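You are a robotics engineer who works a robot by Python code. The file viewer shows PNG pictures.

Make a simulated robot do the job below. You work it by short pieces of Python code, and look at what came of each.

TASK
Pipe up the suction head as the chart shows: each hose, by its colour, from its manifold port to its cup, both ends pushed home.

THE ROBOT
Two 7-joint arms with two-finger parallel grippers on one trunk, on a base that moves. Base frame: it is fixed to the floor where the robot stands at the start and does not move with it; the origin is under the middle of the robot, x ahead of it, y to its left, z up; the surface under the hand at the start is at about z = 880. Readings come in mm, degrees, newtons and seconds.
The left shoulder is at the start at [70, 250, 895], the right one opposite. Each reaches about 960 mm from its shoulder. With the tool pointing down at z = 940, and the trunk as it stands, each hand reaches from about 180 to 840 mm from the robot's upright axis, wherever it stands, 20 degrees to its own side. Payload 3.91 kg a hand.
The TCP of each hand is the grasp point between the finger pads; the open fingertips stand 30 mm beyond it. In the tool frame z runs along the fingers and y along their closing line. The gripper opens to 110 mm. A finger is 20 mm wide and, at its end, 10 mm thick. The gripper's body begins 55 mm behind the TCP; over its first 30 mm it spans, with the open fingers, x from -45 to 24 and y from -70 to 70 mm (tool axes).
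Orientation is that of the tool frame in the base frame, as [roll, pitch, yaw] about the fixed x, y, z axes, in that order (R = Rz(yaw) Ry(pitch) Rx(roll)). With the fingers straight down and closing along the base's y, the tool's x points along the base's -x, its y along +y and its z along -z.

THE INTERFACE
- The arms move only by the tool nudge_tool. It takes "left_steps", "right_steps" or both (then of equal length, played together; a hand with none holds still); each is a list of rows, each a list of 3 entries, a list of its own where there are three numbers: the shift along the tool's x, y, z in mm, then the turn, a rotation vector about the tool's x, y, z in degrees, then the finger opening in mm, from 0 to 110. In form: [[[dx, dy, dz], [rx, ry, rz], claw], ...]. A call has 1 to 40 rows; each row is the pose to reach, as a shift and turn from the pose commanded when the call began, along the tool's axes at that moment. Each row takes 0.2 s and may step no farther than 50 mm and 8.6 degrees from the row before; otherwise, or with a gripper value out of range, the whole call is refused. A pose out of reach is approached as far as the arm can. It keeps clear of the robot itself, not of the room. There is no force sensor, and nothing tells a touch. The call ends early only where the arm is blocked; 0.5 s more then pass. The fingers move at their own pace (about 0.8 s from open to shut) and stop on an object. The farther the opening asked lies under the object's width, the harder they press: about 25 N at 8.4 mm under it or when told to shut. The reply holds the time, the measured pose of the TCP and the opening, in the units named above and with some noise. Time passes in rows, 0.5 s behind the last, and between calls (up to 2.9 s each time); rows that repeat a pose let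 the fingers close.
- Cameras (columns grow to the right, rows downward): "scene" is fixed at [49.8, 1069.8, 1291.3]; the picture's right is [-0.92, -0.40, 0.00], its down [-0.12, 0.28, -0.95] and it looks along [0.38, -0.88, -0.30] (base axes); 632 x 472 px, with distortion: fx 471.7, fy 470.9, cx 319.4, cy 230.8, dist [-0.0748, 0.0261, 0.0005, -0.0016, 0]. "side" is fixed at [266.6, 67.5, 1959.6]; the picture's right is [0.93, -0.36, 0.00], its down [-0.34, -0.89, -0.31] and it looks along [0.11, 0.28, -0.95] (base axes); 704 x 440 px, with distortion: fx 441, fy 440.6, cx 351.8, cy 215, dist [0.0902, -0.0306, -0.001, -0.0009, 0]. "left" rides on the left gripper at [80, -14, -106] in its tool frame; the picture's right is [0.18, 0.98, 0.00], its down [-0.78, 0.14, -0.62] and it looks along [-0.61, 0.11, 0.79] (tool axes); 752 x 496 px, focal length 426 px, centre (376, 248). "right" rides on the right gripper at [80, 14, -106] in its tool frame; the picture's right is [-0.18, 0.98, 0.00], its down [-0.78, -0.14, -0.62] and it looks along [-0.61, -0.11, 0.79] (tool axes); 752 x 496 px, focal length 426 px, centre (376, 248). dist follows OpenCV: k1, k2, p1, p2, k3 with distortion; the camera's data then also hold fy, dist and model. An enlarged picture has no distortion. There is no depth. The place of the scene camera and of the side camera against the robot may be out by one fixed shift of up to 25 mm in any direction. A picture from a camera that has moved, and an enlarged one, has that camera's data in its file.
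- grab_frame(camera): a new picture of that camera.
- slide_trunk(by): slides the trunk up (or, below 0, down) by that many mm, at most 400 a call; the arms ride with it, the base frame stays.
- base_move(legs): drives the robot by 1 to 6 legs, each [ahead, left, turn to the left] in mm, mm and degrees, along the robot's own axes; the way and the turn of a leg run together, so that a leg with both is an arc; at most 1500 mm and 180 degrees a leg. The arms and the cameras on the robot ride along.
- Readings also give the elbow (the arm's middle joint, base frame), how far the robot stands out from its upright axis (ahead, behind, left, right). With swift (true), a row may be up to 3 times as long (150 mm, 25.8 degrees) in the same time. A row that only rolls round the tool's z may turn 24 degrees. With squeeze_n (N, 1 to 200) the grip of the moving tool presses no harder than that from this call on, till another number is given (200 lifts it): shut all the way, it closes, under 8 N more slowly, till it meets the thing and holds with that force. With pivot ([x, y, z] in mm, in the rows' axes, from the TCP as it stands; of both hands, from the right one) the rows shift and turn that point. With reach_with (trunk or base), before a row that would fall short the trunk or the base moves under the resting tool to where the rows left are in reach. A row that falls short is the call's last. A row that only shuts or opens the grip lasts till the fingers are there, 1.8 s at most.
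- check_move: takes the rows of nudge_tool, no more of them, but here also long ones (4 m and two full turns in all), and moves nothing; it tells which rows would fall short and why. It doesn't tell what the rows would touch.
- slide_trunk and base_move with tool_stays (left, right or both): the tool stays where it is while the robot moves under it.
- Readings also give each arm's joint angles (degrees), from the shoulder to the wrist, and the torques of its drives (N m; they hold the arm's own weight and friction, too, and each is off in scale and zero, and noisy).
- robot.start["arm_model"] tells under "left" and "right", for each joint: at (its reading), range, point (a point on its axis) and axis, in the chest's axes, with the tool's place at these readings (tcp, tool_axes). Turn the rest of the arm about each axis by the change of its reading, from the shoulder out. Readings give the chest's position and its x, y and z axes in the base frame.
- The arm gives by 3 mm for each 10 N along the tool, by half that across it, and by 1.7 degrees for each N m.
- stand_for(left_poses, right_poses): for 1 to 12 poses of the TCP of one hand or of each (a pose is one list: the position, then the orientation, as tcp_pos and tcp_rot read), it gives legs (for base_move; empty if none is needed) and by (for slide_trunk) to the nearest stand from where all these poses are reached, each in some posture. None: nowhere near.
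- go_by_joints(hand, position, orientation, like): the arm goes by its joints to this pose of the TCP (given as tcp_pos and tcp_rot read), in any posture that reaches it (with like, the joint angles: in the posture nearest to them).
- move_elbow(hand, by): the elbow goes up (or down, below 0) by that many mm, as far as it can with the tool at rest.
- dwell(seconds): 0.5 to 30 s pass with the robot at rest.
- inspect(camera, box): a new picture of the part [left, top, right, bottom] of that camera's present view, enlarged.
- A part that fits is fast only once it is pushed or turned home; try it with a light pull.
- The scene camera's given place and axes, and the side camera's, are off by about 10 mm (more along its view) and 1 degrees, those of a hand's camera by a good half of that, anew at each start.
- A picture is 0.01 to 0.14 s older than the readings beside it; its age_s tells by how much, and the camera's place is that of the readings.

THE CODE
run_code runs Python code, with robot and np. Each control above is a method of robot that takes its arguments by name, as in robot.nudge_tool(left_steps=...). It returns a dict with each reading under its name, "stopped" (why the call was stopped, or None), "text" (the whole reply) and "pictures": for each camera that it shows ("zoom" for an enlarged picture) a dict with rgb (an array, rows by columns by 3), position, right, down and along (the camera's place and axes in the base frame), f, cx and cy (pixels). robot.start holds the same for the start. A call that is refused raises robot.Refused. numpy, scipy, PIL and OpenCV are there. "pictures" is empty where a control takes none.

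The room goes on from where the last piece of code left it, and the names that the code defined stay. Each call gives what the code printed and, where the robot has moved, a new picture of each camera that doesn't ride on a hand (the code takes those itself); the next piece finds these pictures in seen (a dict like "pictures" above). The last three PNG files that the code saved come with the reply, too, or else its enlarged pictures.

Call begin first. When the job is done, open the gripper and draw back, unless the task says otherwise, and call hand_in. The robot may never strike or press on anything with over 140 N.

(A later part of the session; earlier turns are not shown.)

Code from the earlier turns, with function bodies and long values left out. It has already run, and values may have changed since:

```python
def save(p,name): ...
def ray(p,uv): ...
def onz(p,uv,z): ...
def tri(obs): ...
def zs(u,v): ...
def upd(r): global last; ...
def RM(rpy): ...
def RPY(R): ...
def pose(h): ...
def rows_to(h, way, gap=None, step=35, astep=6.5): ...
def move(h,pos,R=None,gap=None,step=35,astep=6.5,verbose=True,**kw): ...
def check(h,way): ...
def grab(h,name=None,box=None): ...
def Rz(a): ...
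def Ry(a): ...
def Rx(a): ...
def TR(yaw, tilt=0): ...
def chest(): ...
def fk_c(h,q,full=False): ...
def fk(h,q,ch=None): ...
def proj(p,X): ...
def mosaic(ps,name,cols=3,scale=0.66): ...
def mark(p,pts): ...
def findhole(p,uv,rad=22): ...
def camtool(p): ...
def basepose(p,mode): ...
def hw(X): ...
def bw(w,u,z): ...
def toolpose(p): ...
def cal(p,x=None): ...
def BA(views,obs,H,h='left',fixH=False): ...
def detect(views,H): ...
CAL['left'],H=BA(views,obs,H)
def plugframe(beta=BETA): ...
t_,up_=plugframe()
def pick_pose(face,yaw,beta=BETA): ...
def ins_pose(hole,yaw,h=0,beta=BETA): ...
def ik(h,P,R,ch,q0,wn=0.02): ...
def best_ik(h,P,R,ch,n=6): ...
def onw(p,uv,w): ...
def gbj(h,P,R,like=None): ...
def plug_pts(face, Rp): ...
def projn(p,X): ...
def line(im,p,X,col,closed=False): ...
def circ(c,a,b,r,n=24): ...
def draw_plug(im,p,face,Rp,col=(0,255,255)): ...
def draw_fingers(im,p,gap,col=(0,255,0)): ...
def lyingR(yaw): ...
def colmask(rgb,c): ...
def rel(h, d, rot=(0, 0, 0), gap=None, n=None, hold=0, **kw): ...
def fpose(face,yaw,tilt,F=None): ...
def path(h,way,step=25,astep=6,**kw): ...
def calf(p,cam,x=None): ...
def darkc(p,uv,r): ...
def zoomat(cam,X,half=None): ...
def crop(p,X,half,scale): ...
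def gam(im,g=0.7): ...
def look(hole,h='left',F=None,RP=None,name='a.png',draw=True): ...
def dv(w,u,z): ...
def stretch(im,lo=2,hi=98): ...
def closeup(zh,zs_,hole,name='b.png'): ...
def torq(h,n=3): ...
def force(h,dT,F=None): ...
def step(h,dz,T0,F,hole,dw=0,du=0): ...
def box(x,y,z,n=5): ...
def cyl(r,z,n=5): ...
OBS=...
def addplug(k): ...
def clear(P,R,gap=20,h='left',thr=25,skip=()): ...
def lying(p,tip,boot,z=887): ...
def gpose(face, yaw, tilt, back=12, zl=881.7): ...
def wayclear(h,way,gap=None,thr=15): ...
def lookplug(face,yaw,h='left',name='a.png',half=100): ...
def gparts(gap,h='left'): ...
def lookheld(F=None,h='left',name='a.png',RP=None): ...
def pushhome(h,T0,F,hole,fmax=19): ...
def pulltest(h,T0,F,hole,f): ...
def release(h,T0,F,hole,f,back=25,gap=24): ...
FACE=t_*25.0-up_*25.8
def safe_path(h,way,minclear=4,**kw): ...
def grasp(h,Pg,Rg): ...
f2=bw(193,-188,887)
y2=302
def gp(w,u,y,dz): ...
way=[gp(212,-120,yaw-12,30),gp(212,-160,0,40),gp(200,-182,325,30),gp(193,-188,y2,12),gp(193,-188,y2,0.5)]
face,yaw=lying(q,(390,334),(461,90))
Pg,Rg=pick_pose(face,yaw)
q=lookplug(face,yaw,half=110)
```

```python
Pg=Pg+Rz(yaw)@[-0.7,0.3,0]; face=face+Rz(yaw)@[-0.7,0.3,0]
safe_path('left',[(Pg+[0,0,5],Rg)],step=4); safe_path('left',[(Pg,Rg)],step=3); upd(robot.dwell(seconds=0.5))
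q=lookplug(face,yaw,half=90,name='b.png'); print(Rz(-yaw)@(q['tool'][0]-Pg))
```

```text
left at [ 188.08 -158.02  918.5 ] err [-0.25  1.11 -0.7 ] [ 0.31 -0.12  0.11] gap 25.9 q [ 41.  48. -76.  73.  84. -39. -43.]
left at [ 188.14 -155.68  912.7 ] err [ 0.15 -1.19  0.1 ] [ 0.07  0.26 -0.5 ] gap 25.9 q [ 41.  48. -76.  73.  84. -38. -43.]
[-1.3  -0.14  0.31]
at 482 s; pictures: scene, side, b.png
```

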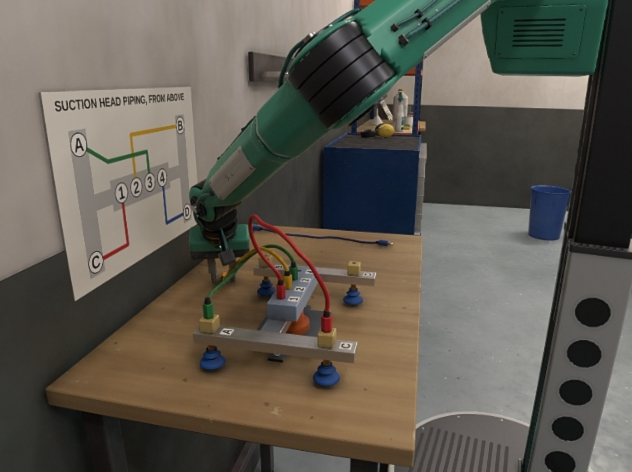

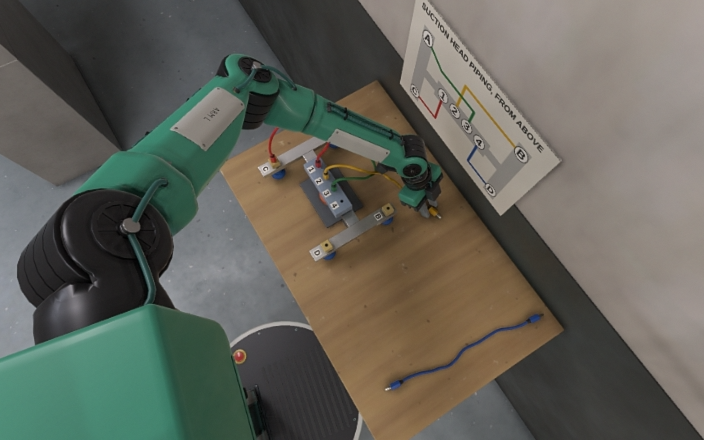

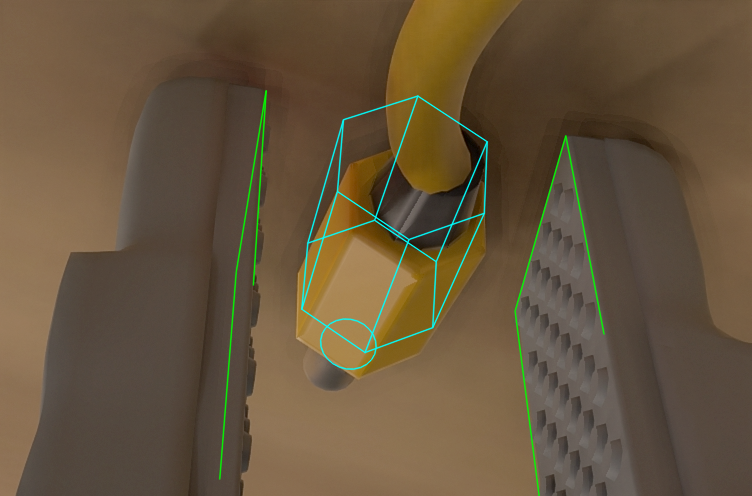

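```python
rel('left',Rz(yaw)@[7,0,0],n=3,hold=2)
q=lookheld(name='b.png')
```

```text
rel: at [ 189.52 -163.61  914.1 ] moved(w,u,z) [ 1.37 -7.92  1.5 ] gap 25.9
at 484 s; pictures: scene, side, b.png
```

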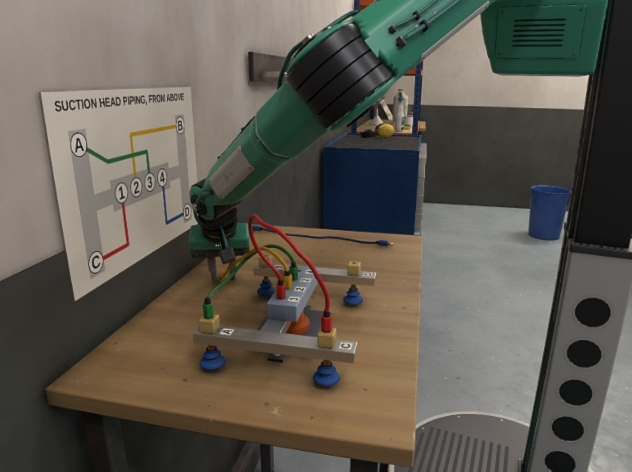

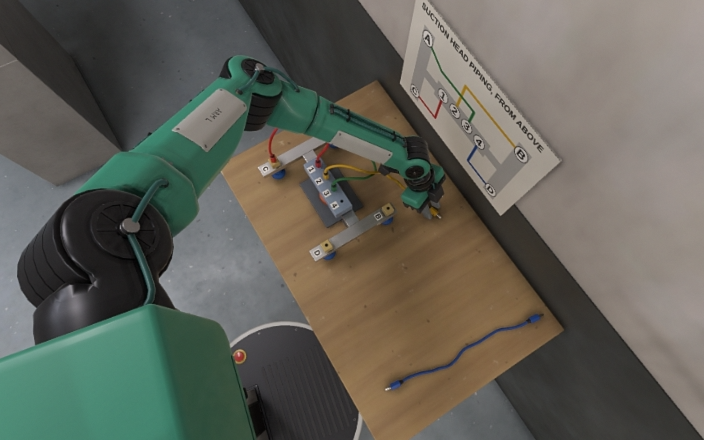

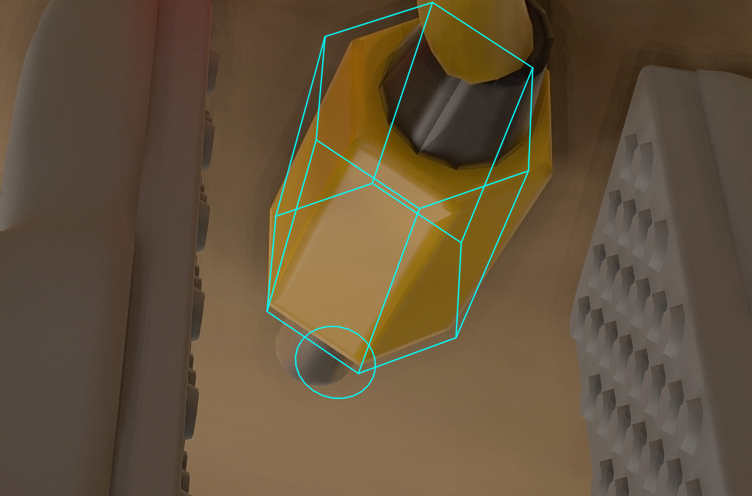

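```python
rel('left',Rz(yaw)@[-0.5,0,-0.6],n=2,hold=1)
rel('left',[0,0,0],gap=0,hold=2); rel('left',dv(0,0,30)); q=lookheld(name='c.png')
way=[fpose(bw(185,-185,965),290,-5),fpose(bw(150,-195,1010),260,-28),fpose(bw(105,-175,1025),218,-52),fpose(bw(85,-130,1012),191.3,-65)]
print(wayclear('left',way+[fpose(H['B'],191.3,-65)],thr=25)); safe_path('left',way,step=12,astep=5); upd(robot.dwell(seconds=0.5))
save(zoomat('scene',bw(70,-70,1010),80),'b.png'); grab('left','a.png');
```

```text
rel: at [ 189.65 -161.9   912.8 ] moved(w,u,z) [ 0.14  1.71 -1.3 ] gap 25.9
rel: at [ 189.75 -161.92  912.7 ] moved(w,u,z) [ 0.1  -0.02 -0.1 ] gap 13.5
rel: at [ 190.99 -161.35  941.8 ] moved(w,u,z) [ 1.24  0.57 29.1 ] gap 13.5
[(0.5, 'cam', 'greenloop'), (1.2, 'rail', 'manif'), (3.0, 'fing', 'blkB'), (14.8, 'body', 'manif'), (24.5, 'fing', 'barB')]
left at [  56.88 -130.27 1037.6 ] err [ 2.23  0.72 -0.6 ] [-0.19 -0.14 -0.05] gap 13.8 q [  57.   57. -125.  117.  -31.  -81.  -51.]
at 493 s; pictures: scene, side, c.png, b.png, a.png
```

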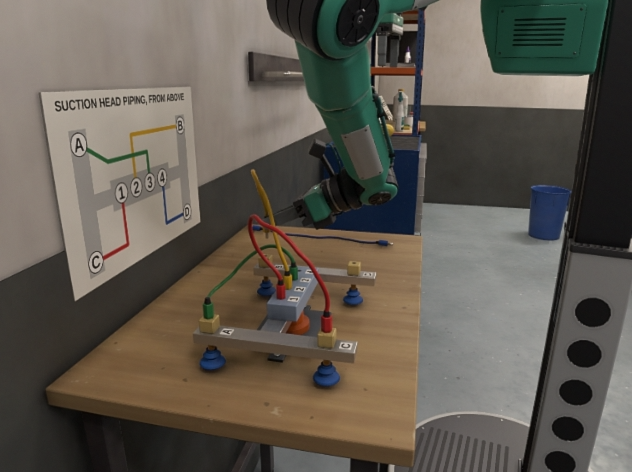

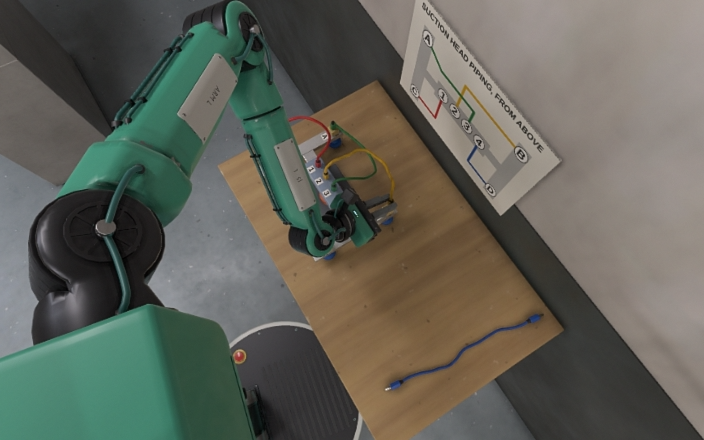

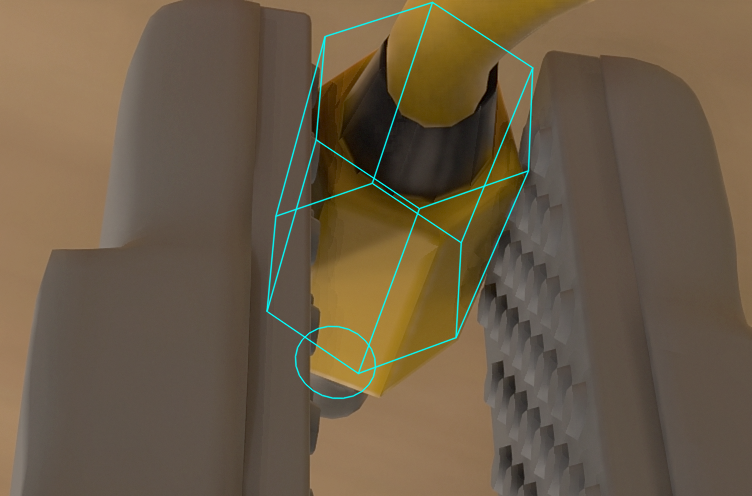

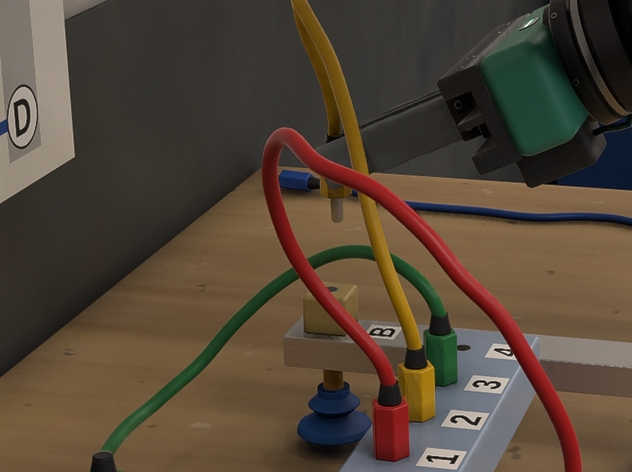

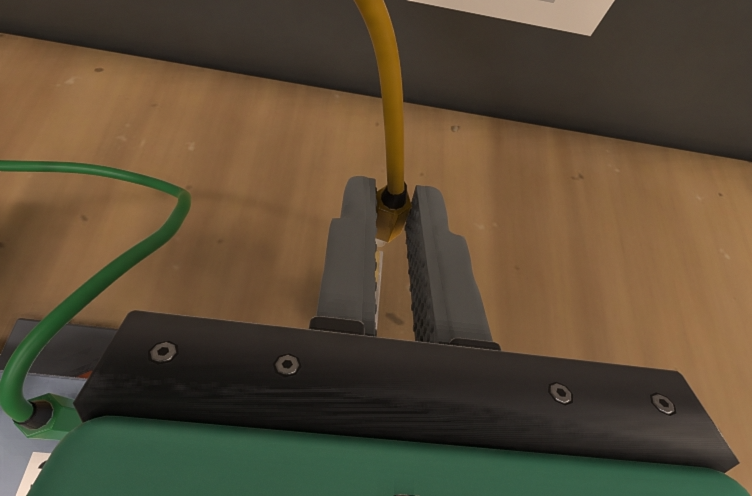

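```python
YB=204
F1=FACE+t_*1.5+up_*0.8
print(clear(*fpose(H['B'],YB,-65,F1),14))
safe_path('left',[fpose(H['B']+[0,0,40],YB,-65,F1),fpose(H['B']+[0,0,25],YB,-65,F1)],step=8,astep=4); upd(robot.dwell(seconds=0.5))
zh,zs_=look(H['B'],F=F1); closeup(zh,zs_,H['B']+[0,0,5]);
```

```text
[(np.float64(4.5), 'fing', 'blkB'), (np.float64(9.5), 'rail', 'manif'), (np.float64(24.7), 'body', 'manif')]
left at [  60.   -132.01 1015.6 ] err [ 0.23  0.53 -1.85] [-0.    0.22  0.58] gap 13.8 q [  52.   51. -119.  112.  -23.  -91.  -48.]
model tip - hole (w,u,z): [-0.15 -1.19 12.81] axis [ 0. -0. -1.]
at 495 s; pictures: scene, side, a.png, b.png
```

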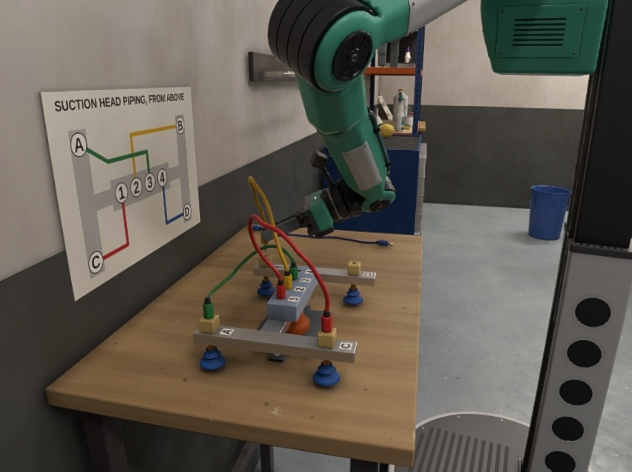

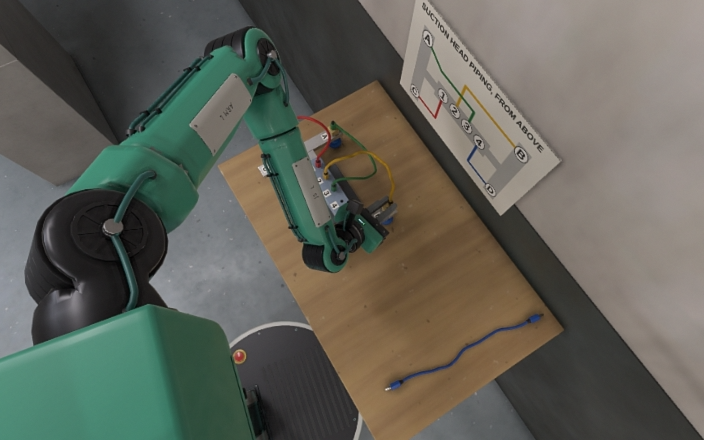

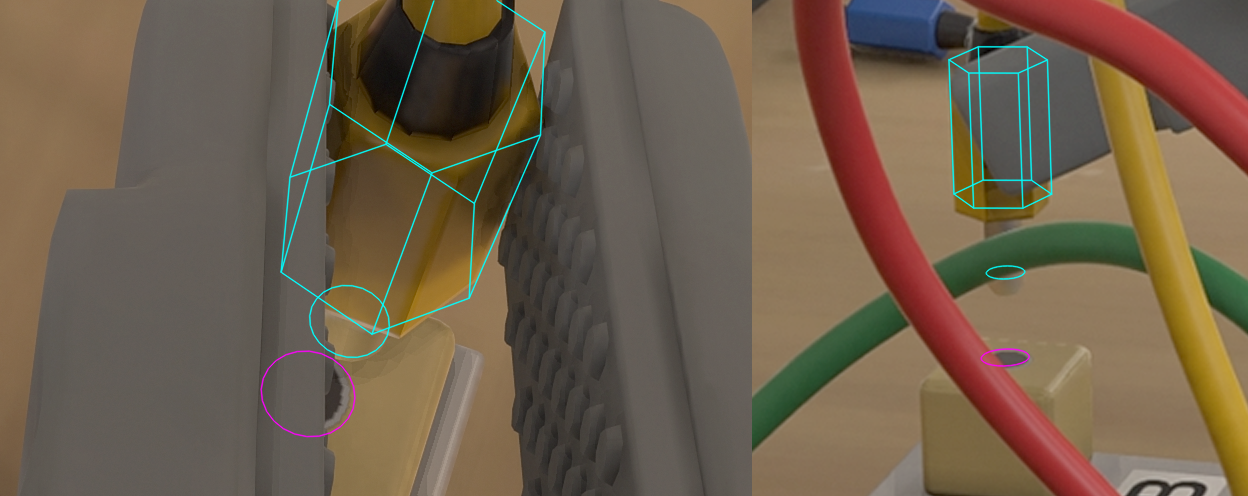

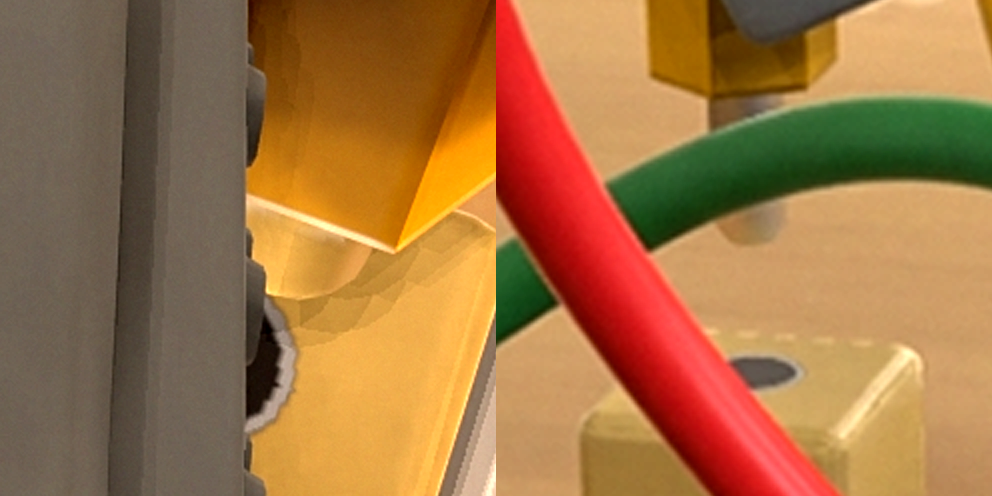

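```python
F1=FACE+t_*3.0+up_*0.3
rel('left',dv(-0.3,1.6,-7),n=5,hold=2)
zh,zs_=look(H['B'],F=F1); closeup(zh,zs_,H['B']);
```

```text
rel: at [  59.27 -131.05 1007.9 ] moved(w,u,z) [-0.51  1.02 -7.9 ] gap 13.8
model tip - hole (w,u,z): [-0.3   0.61  3.51] axis [ 0. -0. -1.]
at 497 s; pictures: scene, side, a.png, b.png
```

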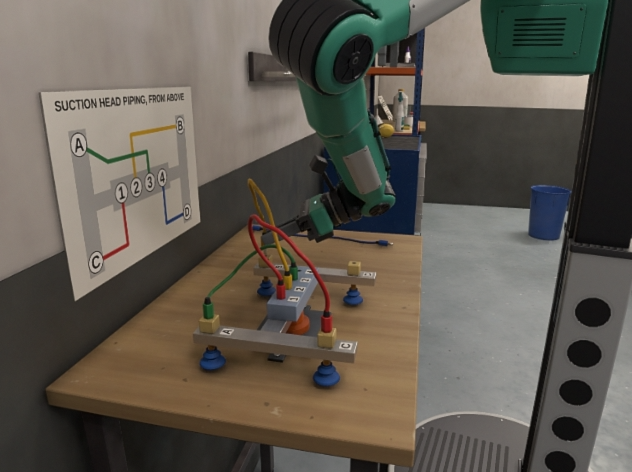

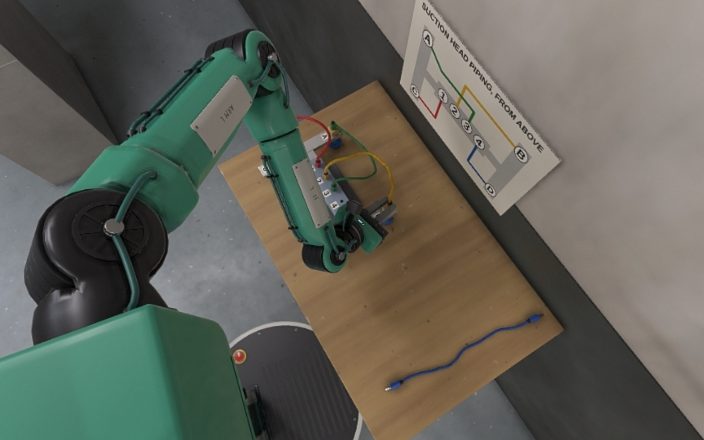

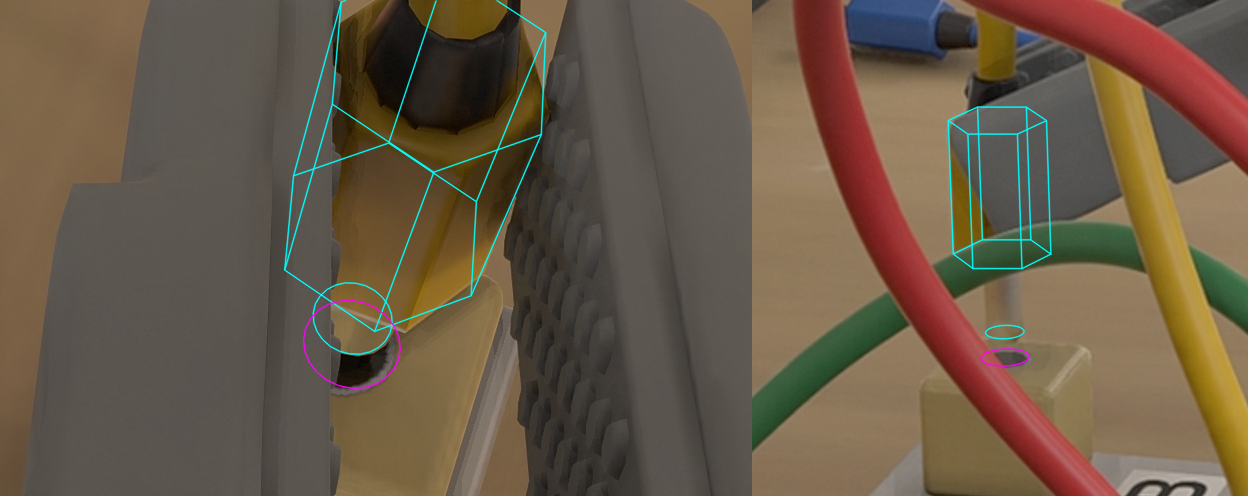

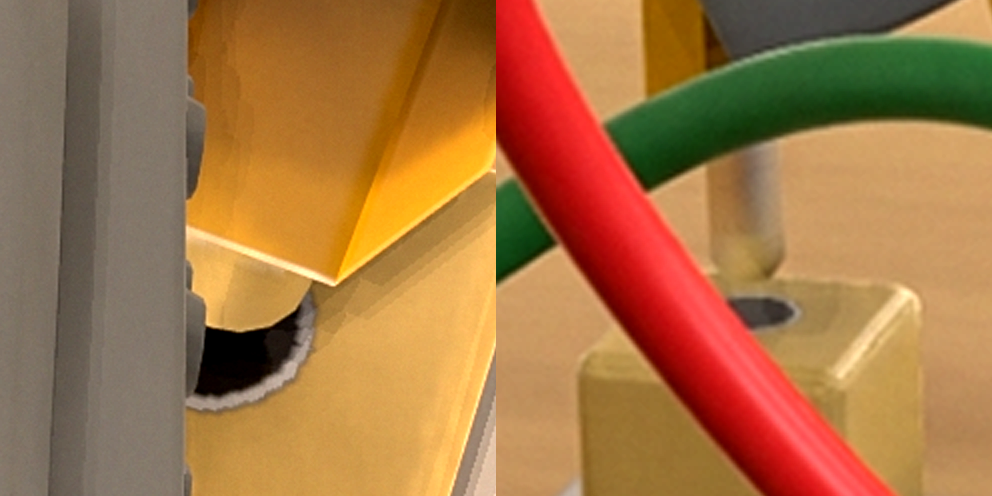

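```python
rel('left',dv(0,0,-2),n=3,hold=2); T0=torq('left',2)
step('left',-3,T0,F1,H['B']); step('left',-2.5,T0,F1,H['B'])
zh,zs_=look(H['B'],F=F1); closeup(zh,zs_,H['B']);
```

```text
rel: at [  60.03 -131.31 1006.6 ] moved(w,u,z) [ 0.76 -0.25 -1.3 ] gap 13.8
dz -3: F [ 0.73 -0.07 -0.51] face-hole [-0.38  0.7  12.4 ] axis [ 0. -0. -1.] gap 13.8
dz -2.5: F [ 0.26 -1.5  -2.7 ] face-hole [-0.44  0.06 11.05] axis [ 0. -0. -1.] gap 13.8
model tip - hole (w,u,z): [-0.84  0.77 -3.29] axis [ 0.  0. -1.]
at 503 s; pictures: scene, side, a.png, b.png
```

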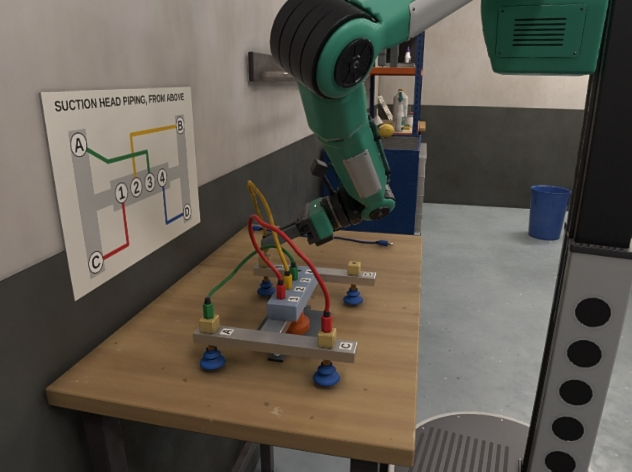

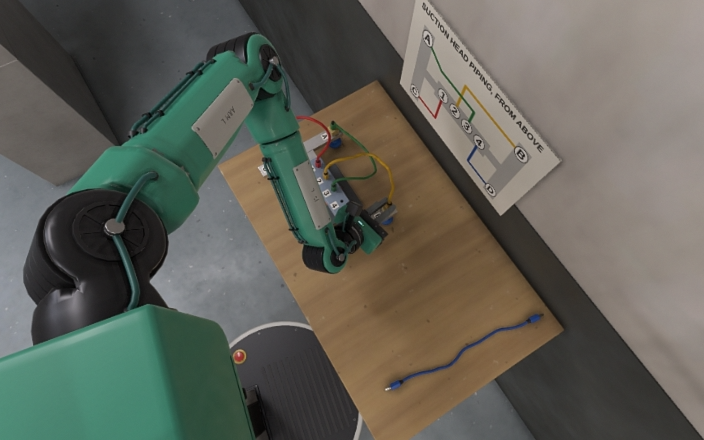

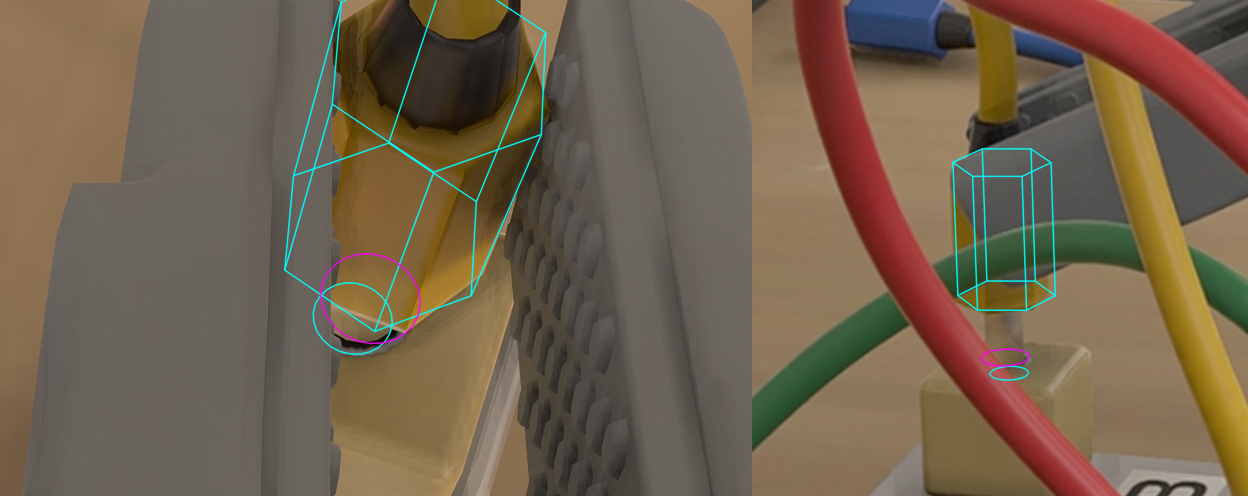

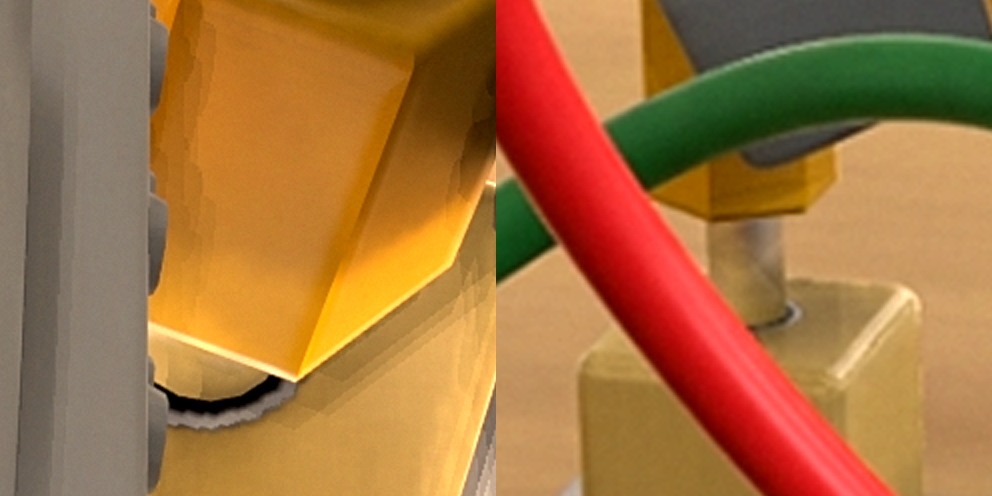

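```python
f,d=pushhome('left',T0,F1,H['B'])
zh,zs_=look(H['B'],F=F1,draw=False,name='a.png')
if d[2]<2.8:
    f,d=pulltest('left',T0,F1,H['B'],f); zh,zs_=look(H['B'],F=F1,draw=False,name='b.png')
```

```text
dz -2.5: F [ 0.5  -1.8  -3.59] face-hole [0.2  0.55 7.19] axis [ 0.  0. -1.] gap 13.8
dz -2.5: F [-0.14 -0.23 -5.21] face-hole [0.86 0.28 5.89] axis [ 0.01 -0.   -1.  ] gap 13.8
dz -2.5: F [  0.91  -0.71 -10.41] face-hole [0.29 0.9  4.42] axis [ 0.01  0.   -1.  ] gap 13.8
dz -2.5: F [  1.52  -1.99 -14.11] face-hole [-0.3   0.88  4.11] axis [ 0.01  0.   -1.  ] gap 13.8
dz -2.5: F [  0.94  -0.4  -10.31] face-hole [0.6  0.94 0.72] axis [ 0.01  0.   -1.  ] gap 13.8
dz -2.5: F [  1.43  -0.92 -14.33] face-hole [ 0.28 -0.24  0.41] axis [ 0.01  0.   -1.  ] gap 13.8
dz -2.5: F [  1.67  -1.94 -22.46] face-hole [ 0.54 -0.04  0.23] axis [ 0.03  0.   -1.  ] gap 13.8
model tip - hole (w,u,z): [  0.3    0.09 -13.78] axis [ 0.03  0.   -1.  ]
dz 8.5: F [0.29 2.51 4.27] face-hole [ 0.23  0.42 -0.28] axis [-0.   -0.01 -1.  ] gap 13.8
dz 2: F [-0.16  0.63  7.83] face-hole [ 0.31  0.51 -0.18] axis [-0. -0. -1.] gap 13.8
model tip - hole (w,u,z): [ -0.59   0.73 -14.99] axis [-0. -0. -1.]
at 520 s; pictures: scene, side, a.png, b.png
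```

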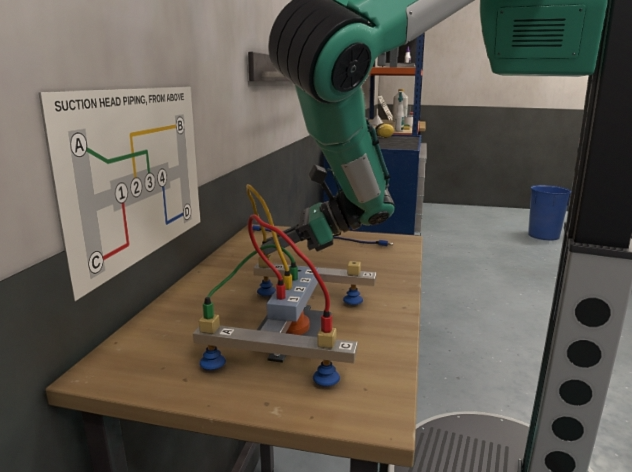

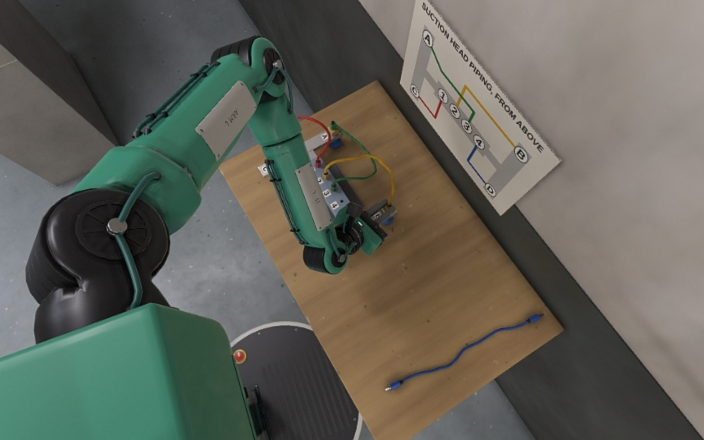

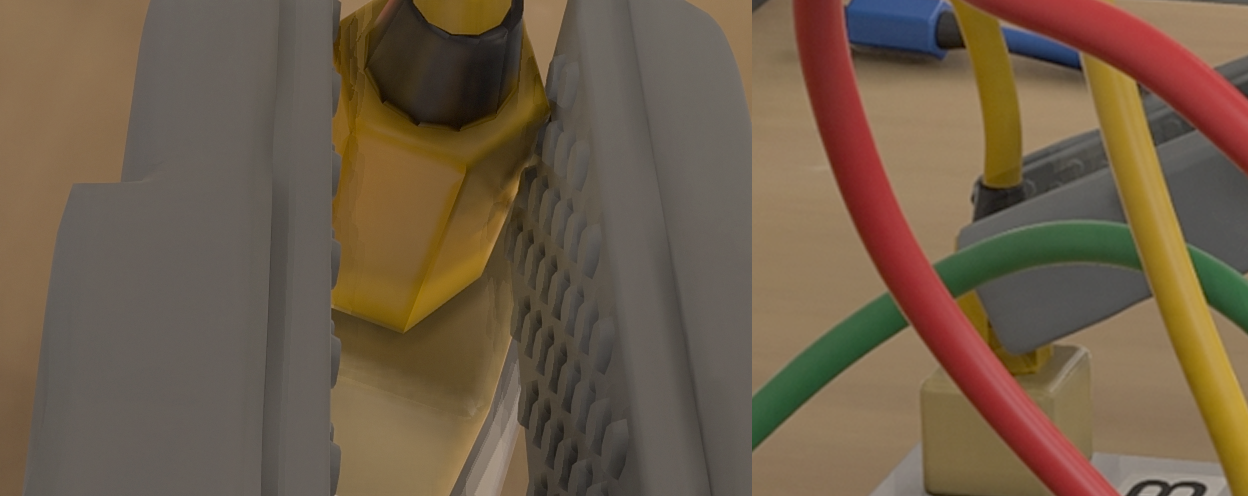

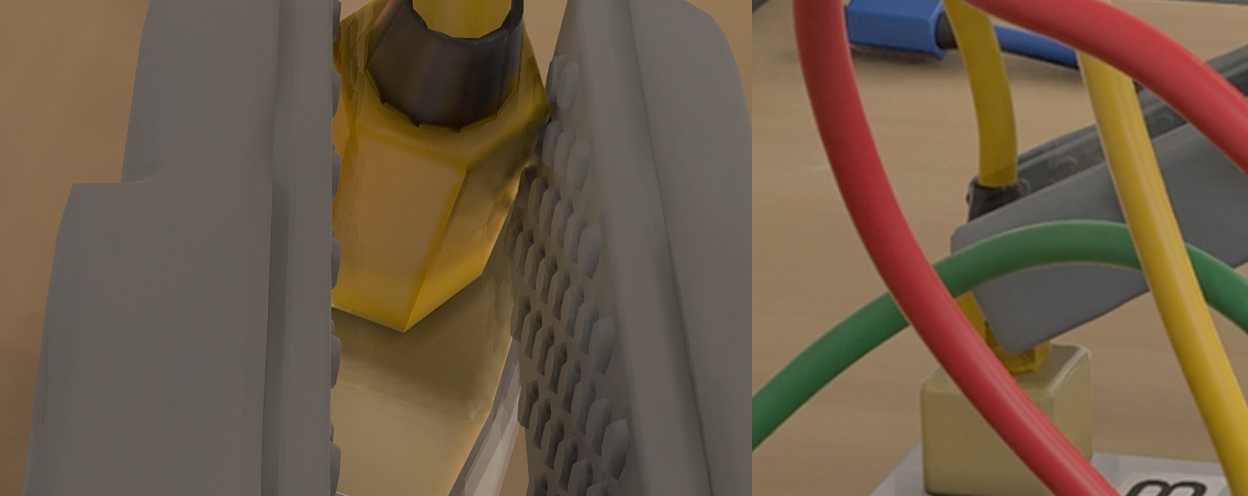

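```python
release('left',T0,F1,H['B'],f); addplug('B'); OBS['yellowloop']=((-8,135),(-130,25),(1000,1150))
save(zoomat('scene',H['B']+[0,0,15]),'c.png')
sd=zoomat('side',bw(-125,-455,887)); save(sd,'b.png')
Sc=calf(seen['side'],'side'); face,yaw=lying(Sc,(385,390),(402,382))
```

```text
dz -3.0: F [ 1.72 -0.94 -0.17] face-hole [ 0.31  0.38 -0.15] axis [ 0. -0. -1.] gap 13.8
rel: at [  60.33 -130.86  990.7 ] moved(w,u,z) [0.24 0.16 0.6 ] gap 23.7
rel: at [  39.52 -135.47 1005.1 ] moved(w,u,z) [-20.81  -4.61  14.4 ] gap 23.7
rel: at [  20.03 -140.65 1043.8 ] moved(w,u,z) [-19.49  -5.18  38.7 ] gap 23.7
face [-126.43 -464.34  887.  ] yaw 182.3 len 42.00511207787211
at 526 s; pictures: scene, side, c.png, b.png
```

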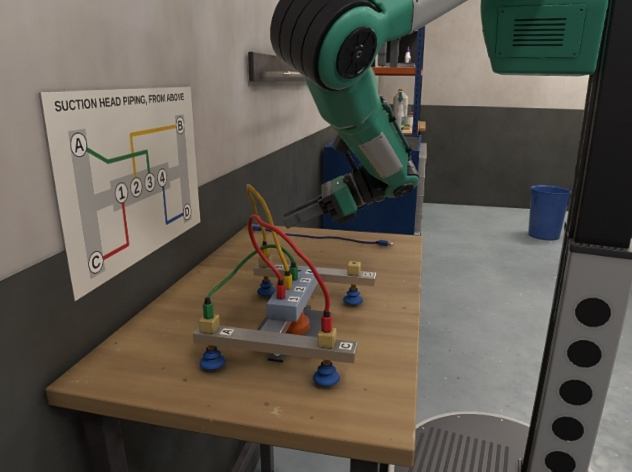

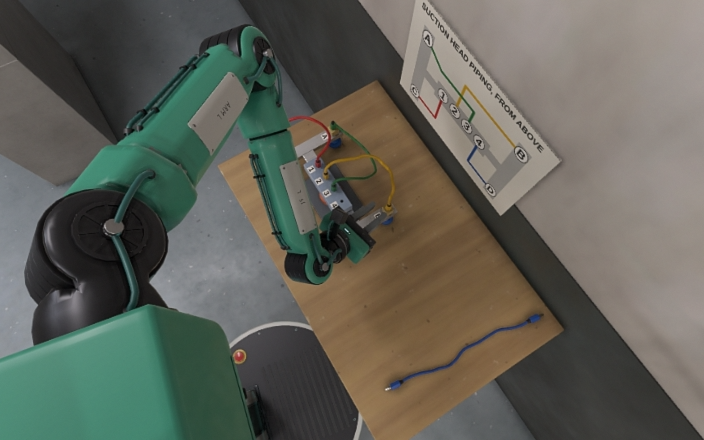

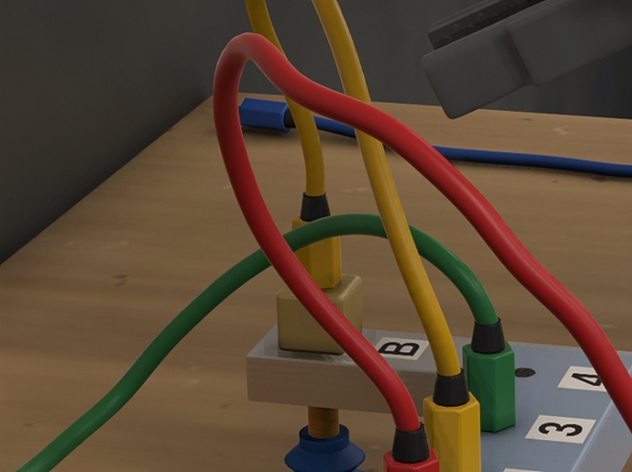

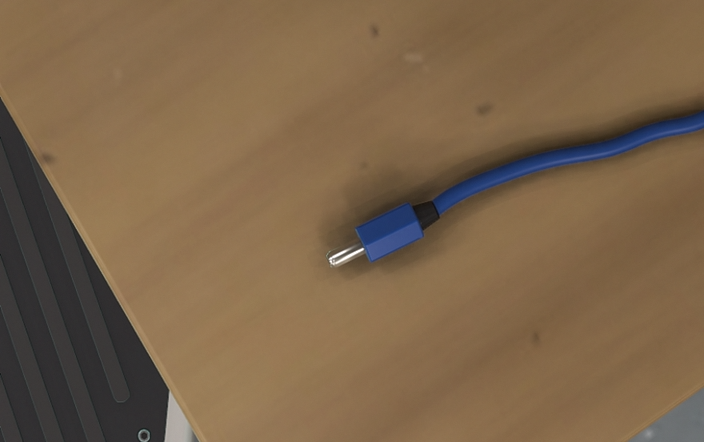

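```python
face,yaw=lying(sd,(329,262),(437,209))
Pg,Rg=pick_pose(face,yaw)
way=[(bw(-10,-220,1060),TR(200,-45)),(bw(-70,-380,1040),TR(192,-15)),(Pg+[0,0,65],TR(yaw,0))]
print(wayclear('left',way,thr=25)); safe_path('left',way); upd(robot.dwell(seconds=0.5))
q=lookplug(face,yaw,half=110)
```

```text
face [-124.71 -464.56  887.  ] yaw 183.4 len 44.480590563971944
[(-4.5, 'fing', 'yellowloop'), (19.9, 'rail', 'yellowloop')]
left at [-100.13 -467.44  978.  ] err [ 0.29 -0.5  -0.2 ] [ 0.11 -0.09  0.03] gap 23.7 q [  52.   15. -101.  101.   48.  -79.  -83.]
at 530 s; pictures: scene, side, a.png
```

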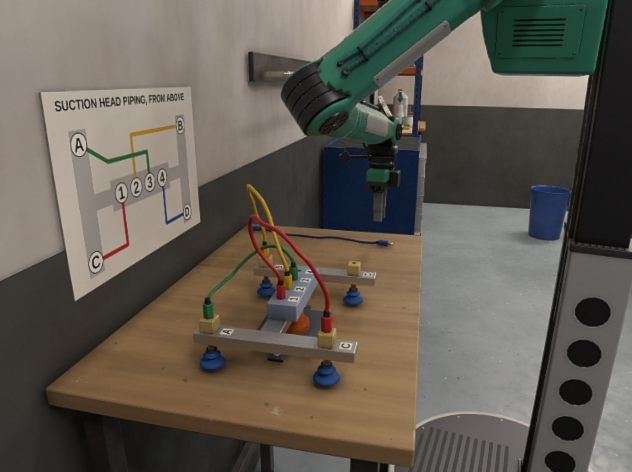

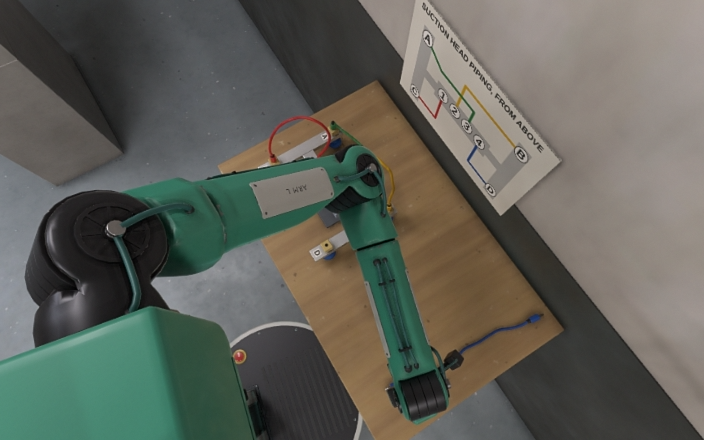

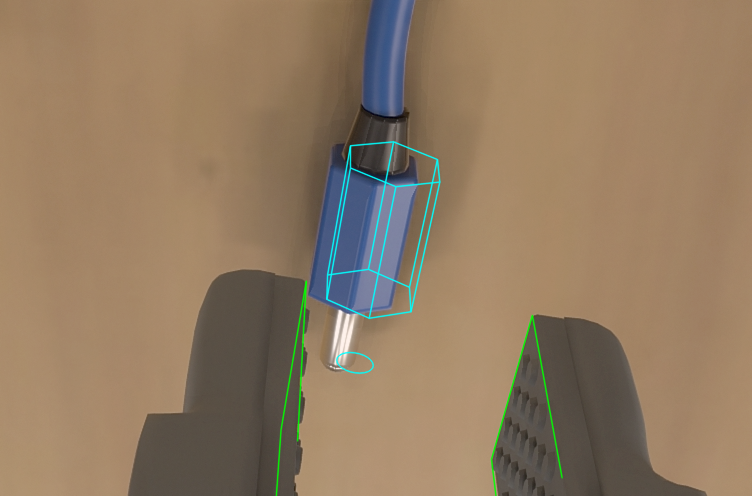

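```python
face,yaw=lying(q,(335,370),(385,108))
Pg,Rg=pick_pose(face,yaw)
safe_path('left',[(Pg+[0,0,45],Rg),(Pg+[0,0,12],Rg)],step=12); upd(robot.dwell(seconds=0.5))
q=lookplug(face,yaw)
```

```text
face [-124.76 -461.66  887.  ] yaw 183.4 len 45.111360757633086
left at [-100.17 -466.11  923.  ] err [-0.02  1.03  1.8 ] [-0.2   0.39  0.29] gap 23.7 q [  47.   12.  -96.   81.   74.  -76. -105.]
at 533 s; pictures: scene, side, a.png
```

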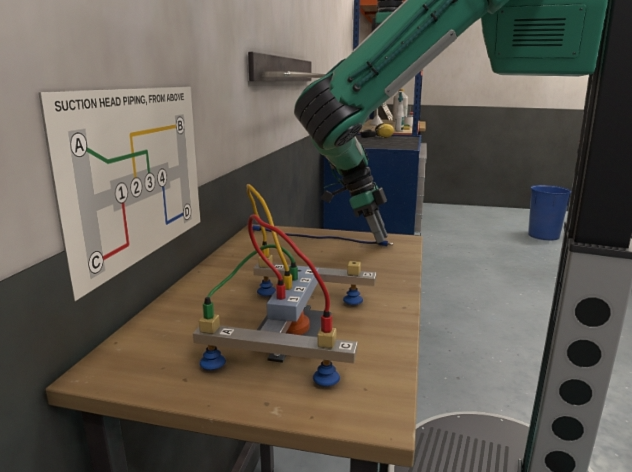

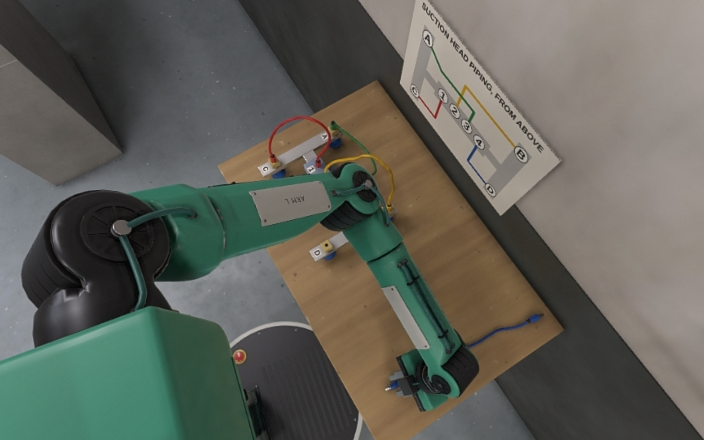

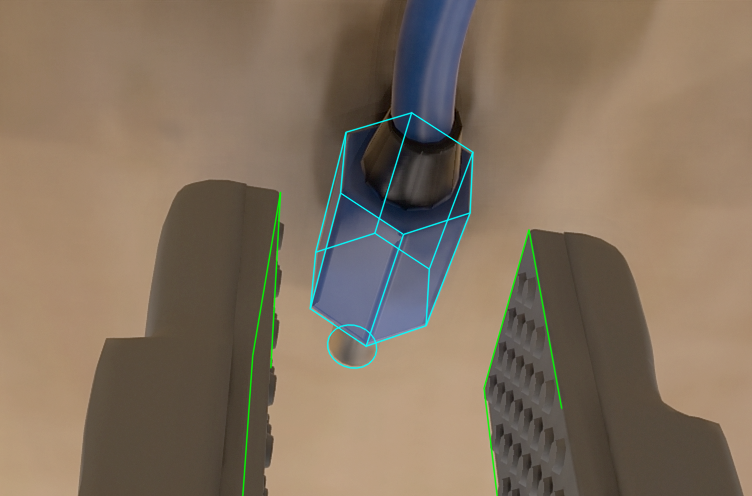

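```python
grasp('left',Pg,Rg); rel('left',dv(0,0,30)); q=lookheld()
way=[fpose(bw(-115,-440,1000),183,15),fpose(bw(-90,-400,1100),183,-5),fpose(bw(-50,-350,1180),180,-25)]
print(wayclear('left',way,thr=25)); safe_path('left',way,step=12); upd(robot.dwell(seconds=2))
sc=grab('scene','b.png',[200,70,500,330]); grab('left','c.png');
```

```text
left at [-100.12 -465.3   917.6 ] err [0.08 0.23 0.2 ] [-0.18 -0.11  0.29] gap 23.7 q [  47.   12.  -96.   80.   74.  -76. -106.]
left at [-101.65 -463.77  913.4 ] err [ 1.88 -0.97 -0.6 ] [ 0.27  0.02 -0.22] gap 23.7 q [  46.   12.  -96.   80.   74.  -75. -106.]
rel: at [-100.76 -464.46  912.8 ] moved(w,u,z) [ 0.88 -0.69 -0.6 ] gap 13.4
rel: at [ -99.72 -463.34  943.9 ] moved(w,u,z) [ 1.04  1.12 31.1 ] gap 13.4
[]
left at [ -54.22 -349.96 1216.  ] err [ 0.46  0.79 -0.26] [-0.09 -0.2   0.06] gap 13.4 q [ 72.  34. -97. 140.  44. -98. -75.]
at 545 s; pictures: scene, side, a.png, b.png, c.png
```

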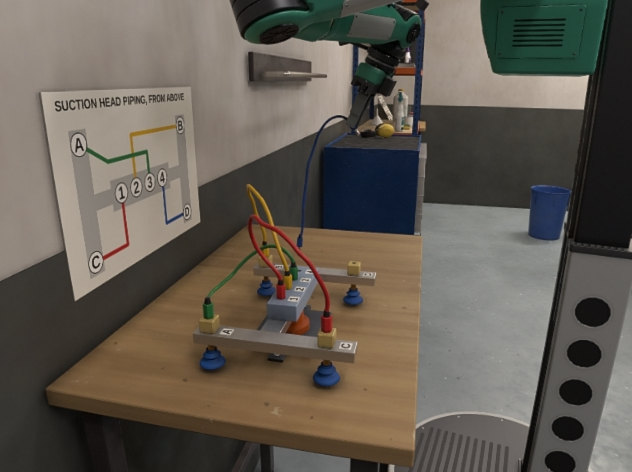

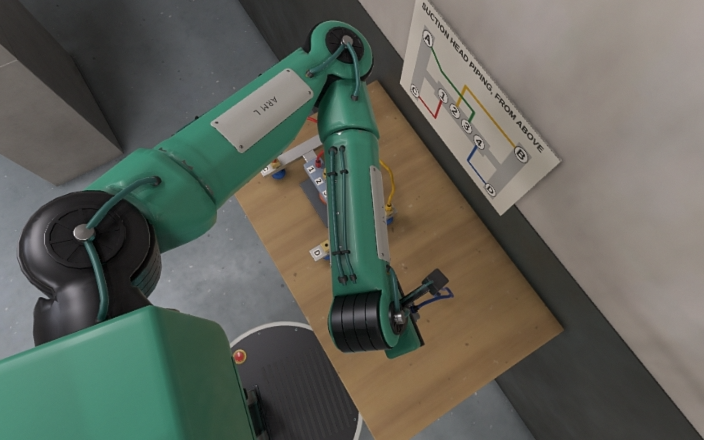

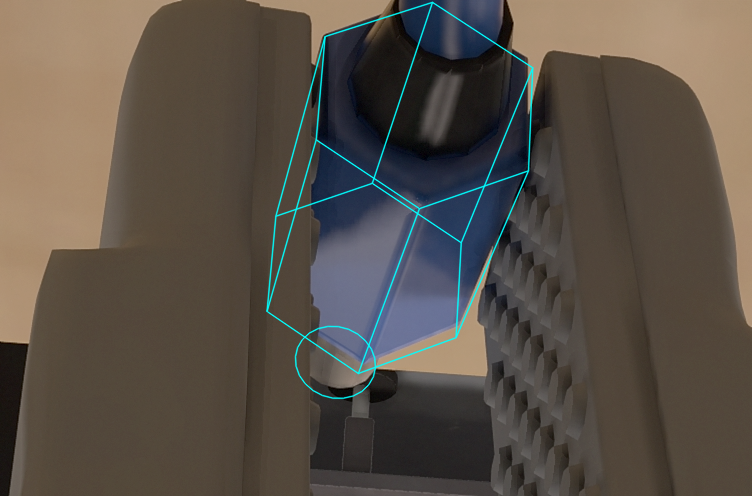

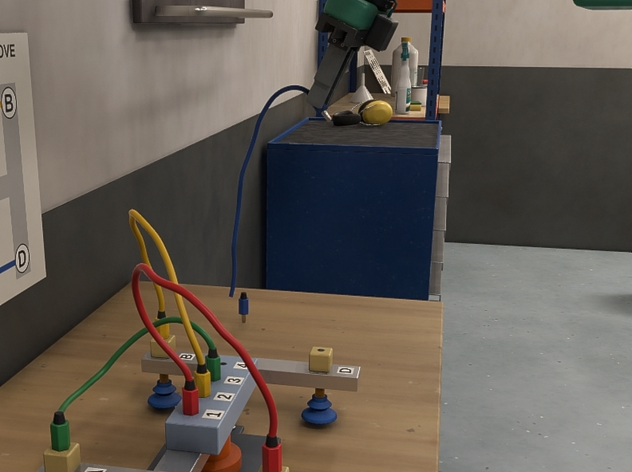

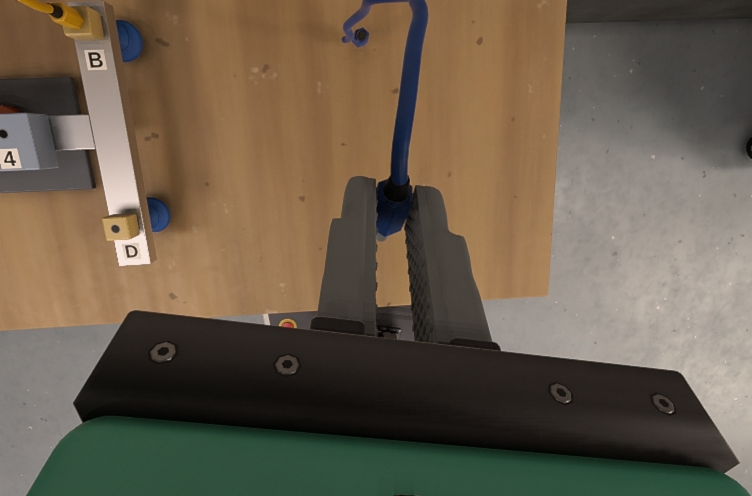

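```python
Y4=172
upd(robot.dwell(seconds=6))
way=[fpose(bw(-55,-335,1150),178,-28),fpose(bw(-50,-260,1110),172,-38),fpose(bw(-35,-170,1065),168,-52),fpose(bw(-15,-90,1030),Y4,-63),fpose(bw(-3,-56,1010),Y4,-65)]
print(wayclear('left',way+[fpose(H['4'],Y4,-65)],thr=25)); safe_path('left',way,step=12); upd(robot.dwell(seconds=1))
save(zoomat('scene',bw(30,-130,980),90),'b.png'); grab('left','a.png');
```

```text
[(-14.6, 'fing', 'yellowloop'), (2.8, 'fing', 'manif'), (9.0, 'fing', 'plug3'), (12.8, 'fing', 'greenloop')]
NOT MOVED: left hand would fall short: row 2 (row 2: joint 4 at its end (1 is at the shoulder); short by 34.0 mm and 4.0 degrees; another posture of the arm reaches the last pose; with reach_with the robot looks for a place from which the rows are in reach)
at 555 s; pictures: scene, side, b.png, a.png
```

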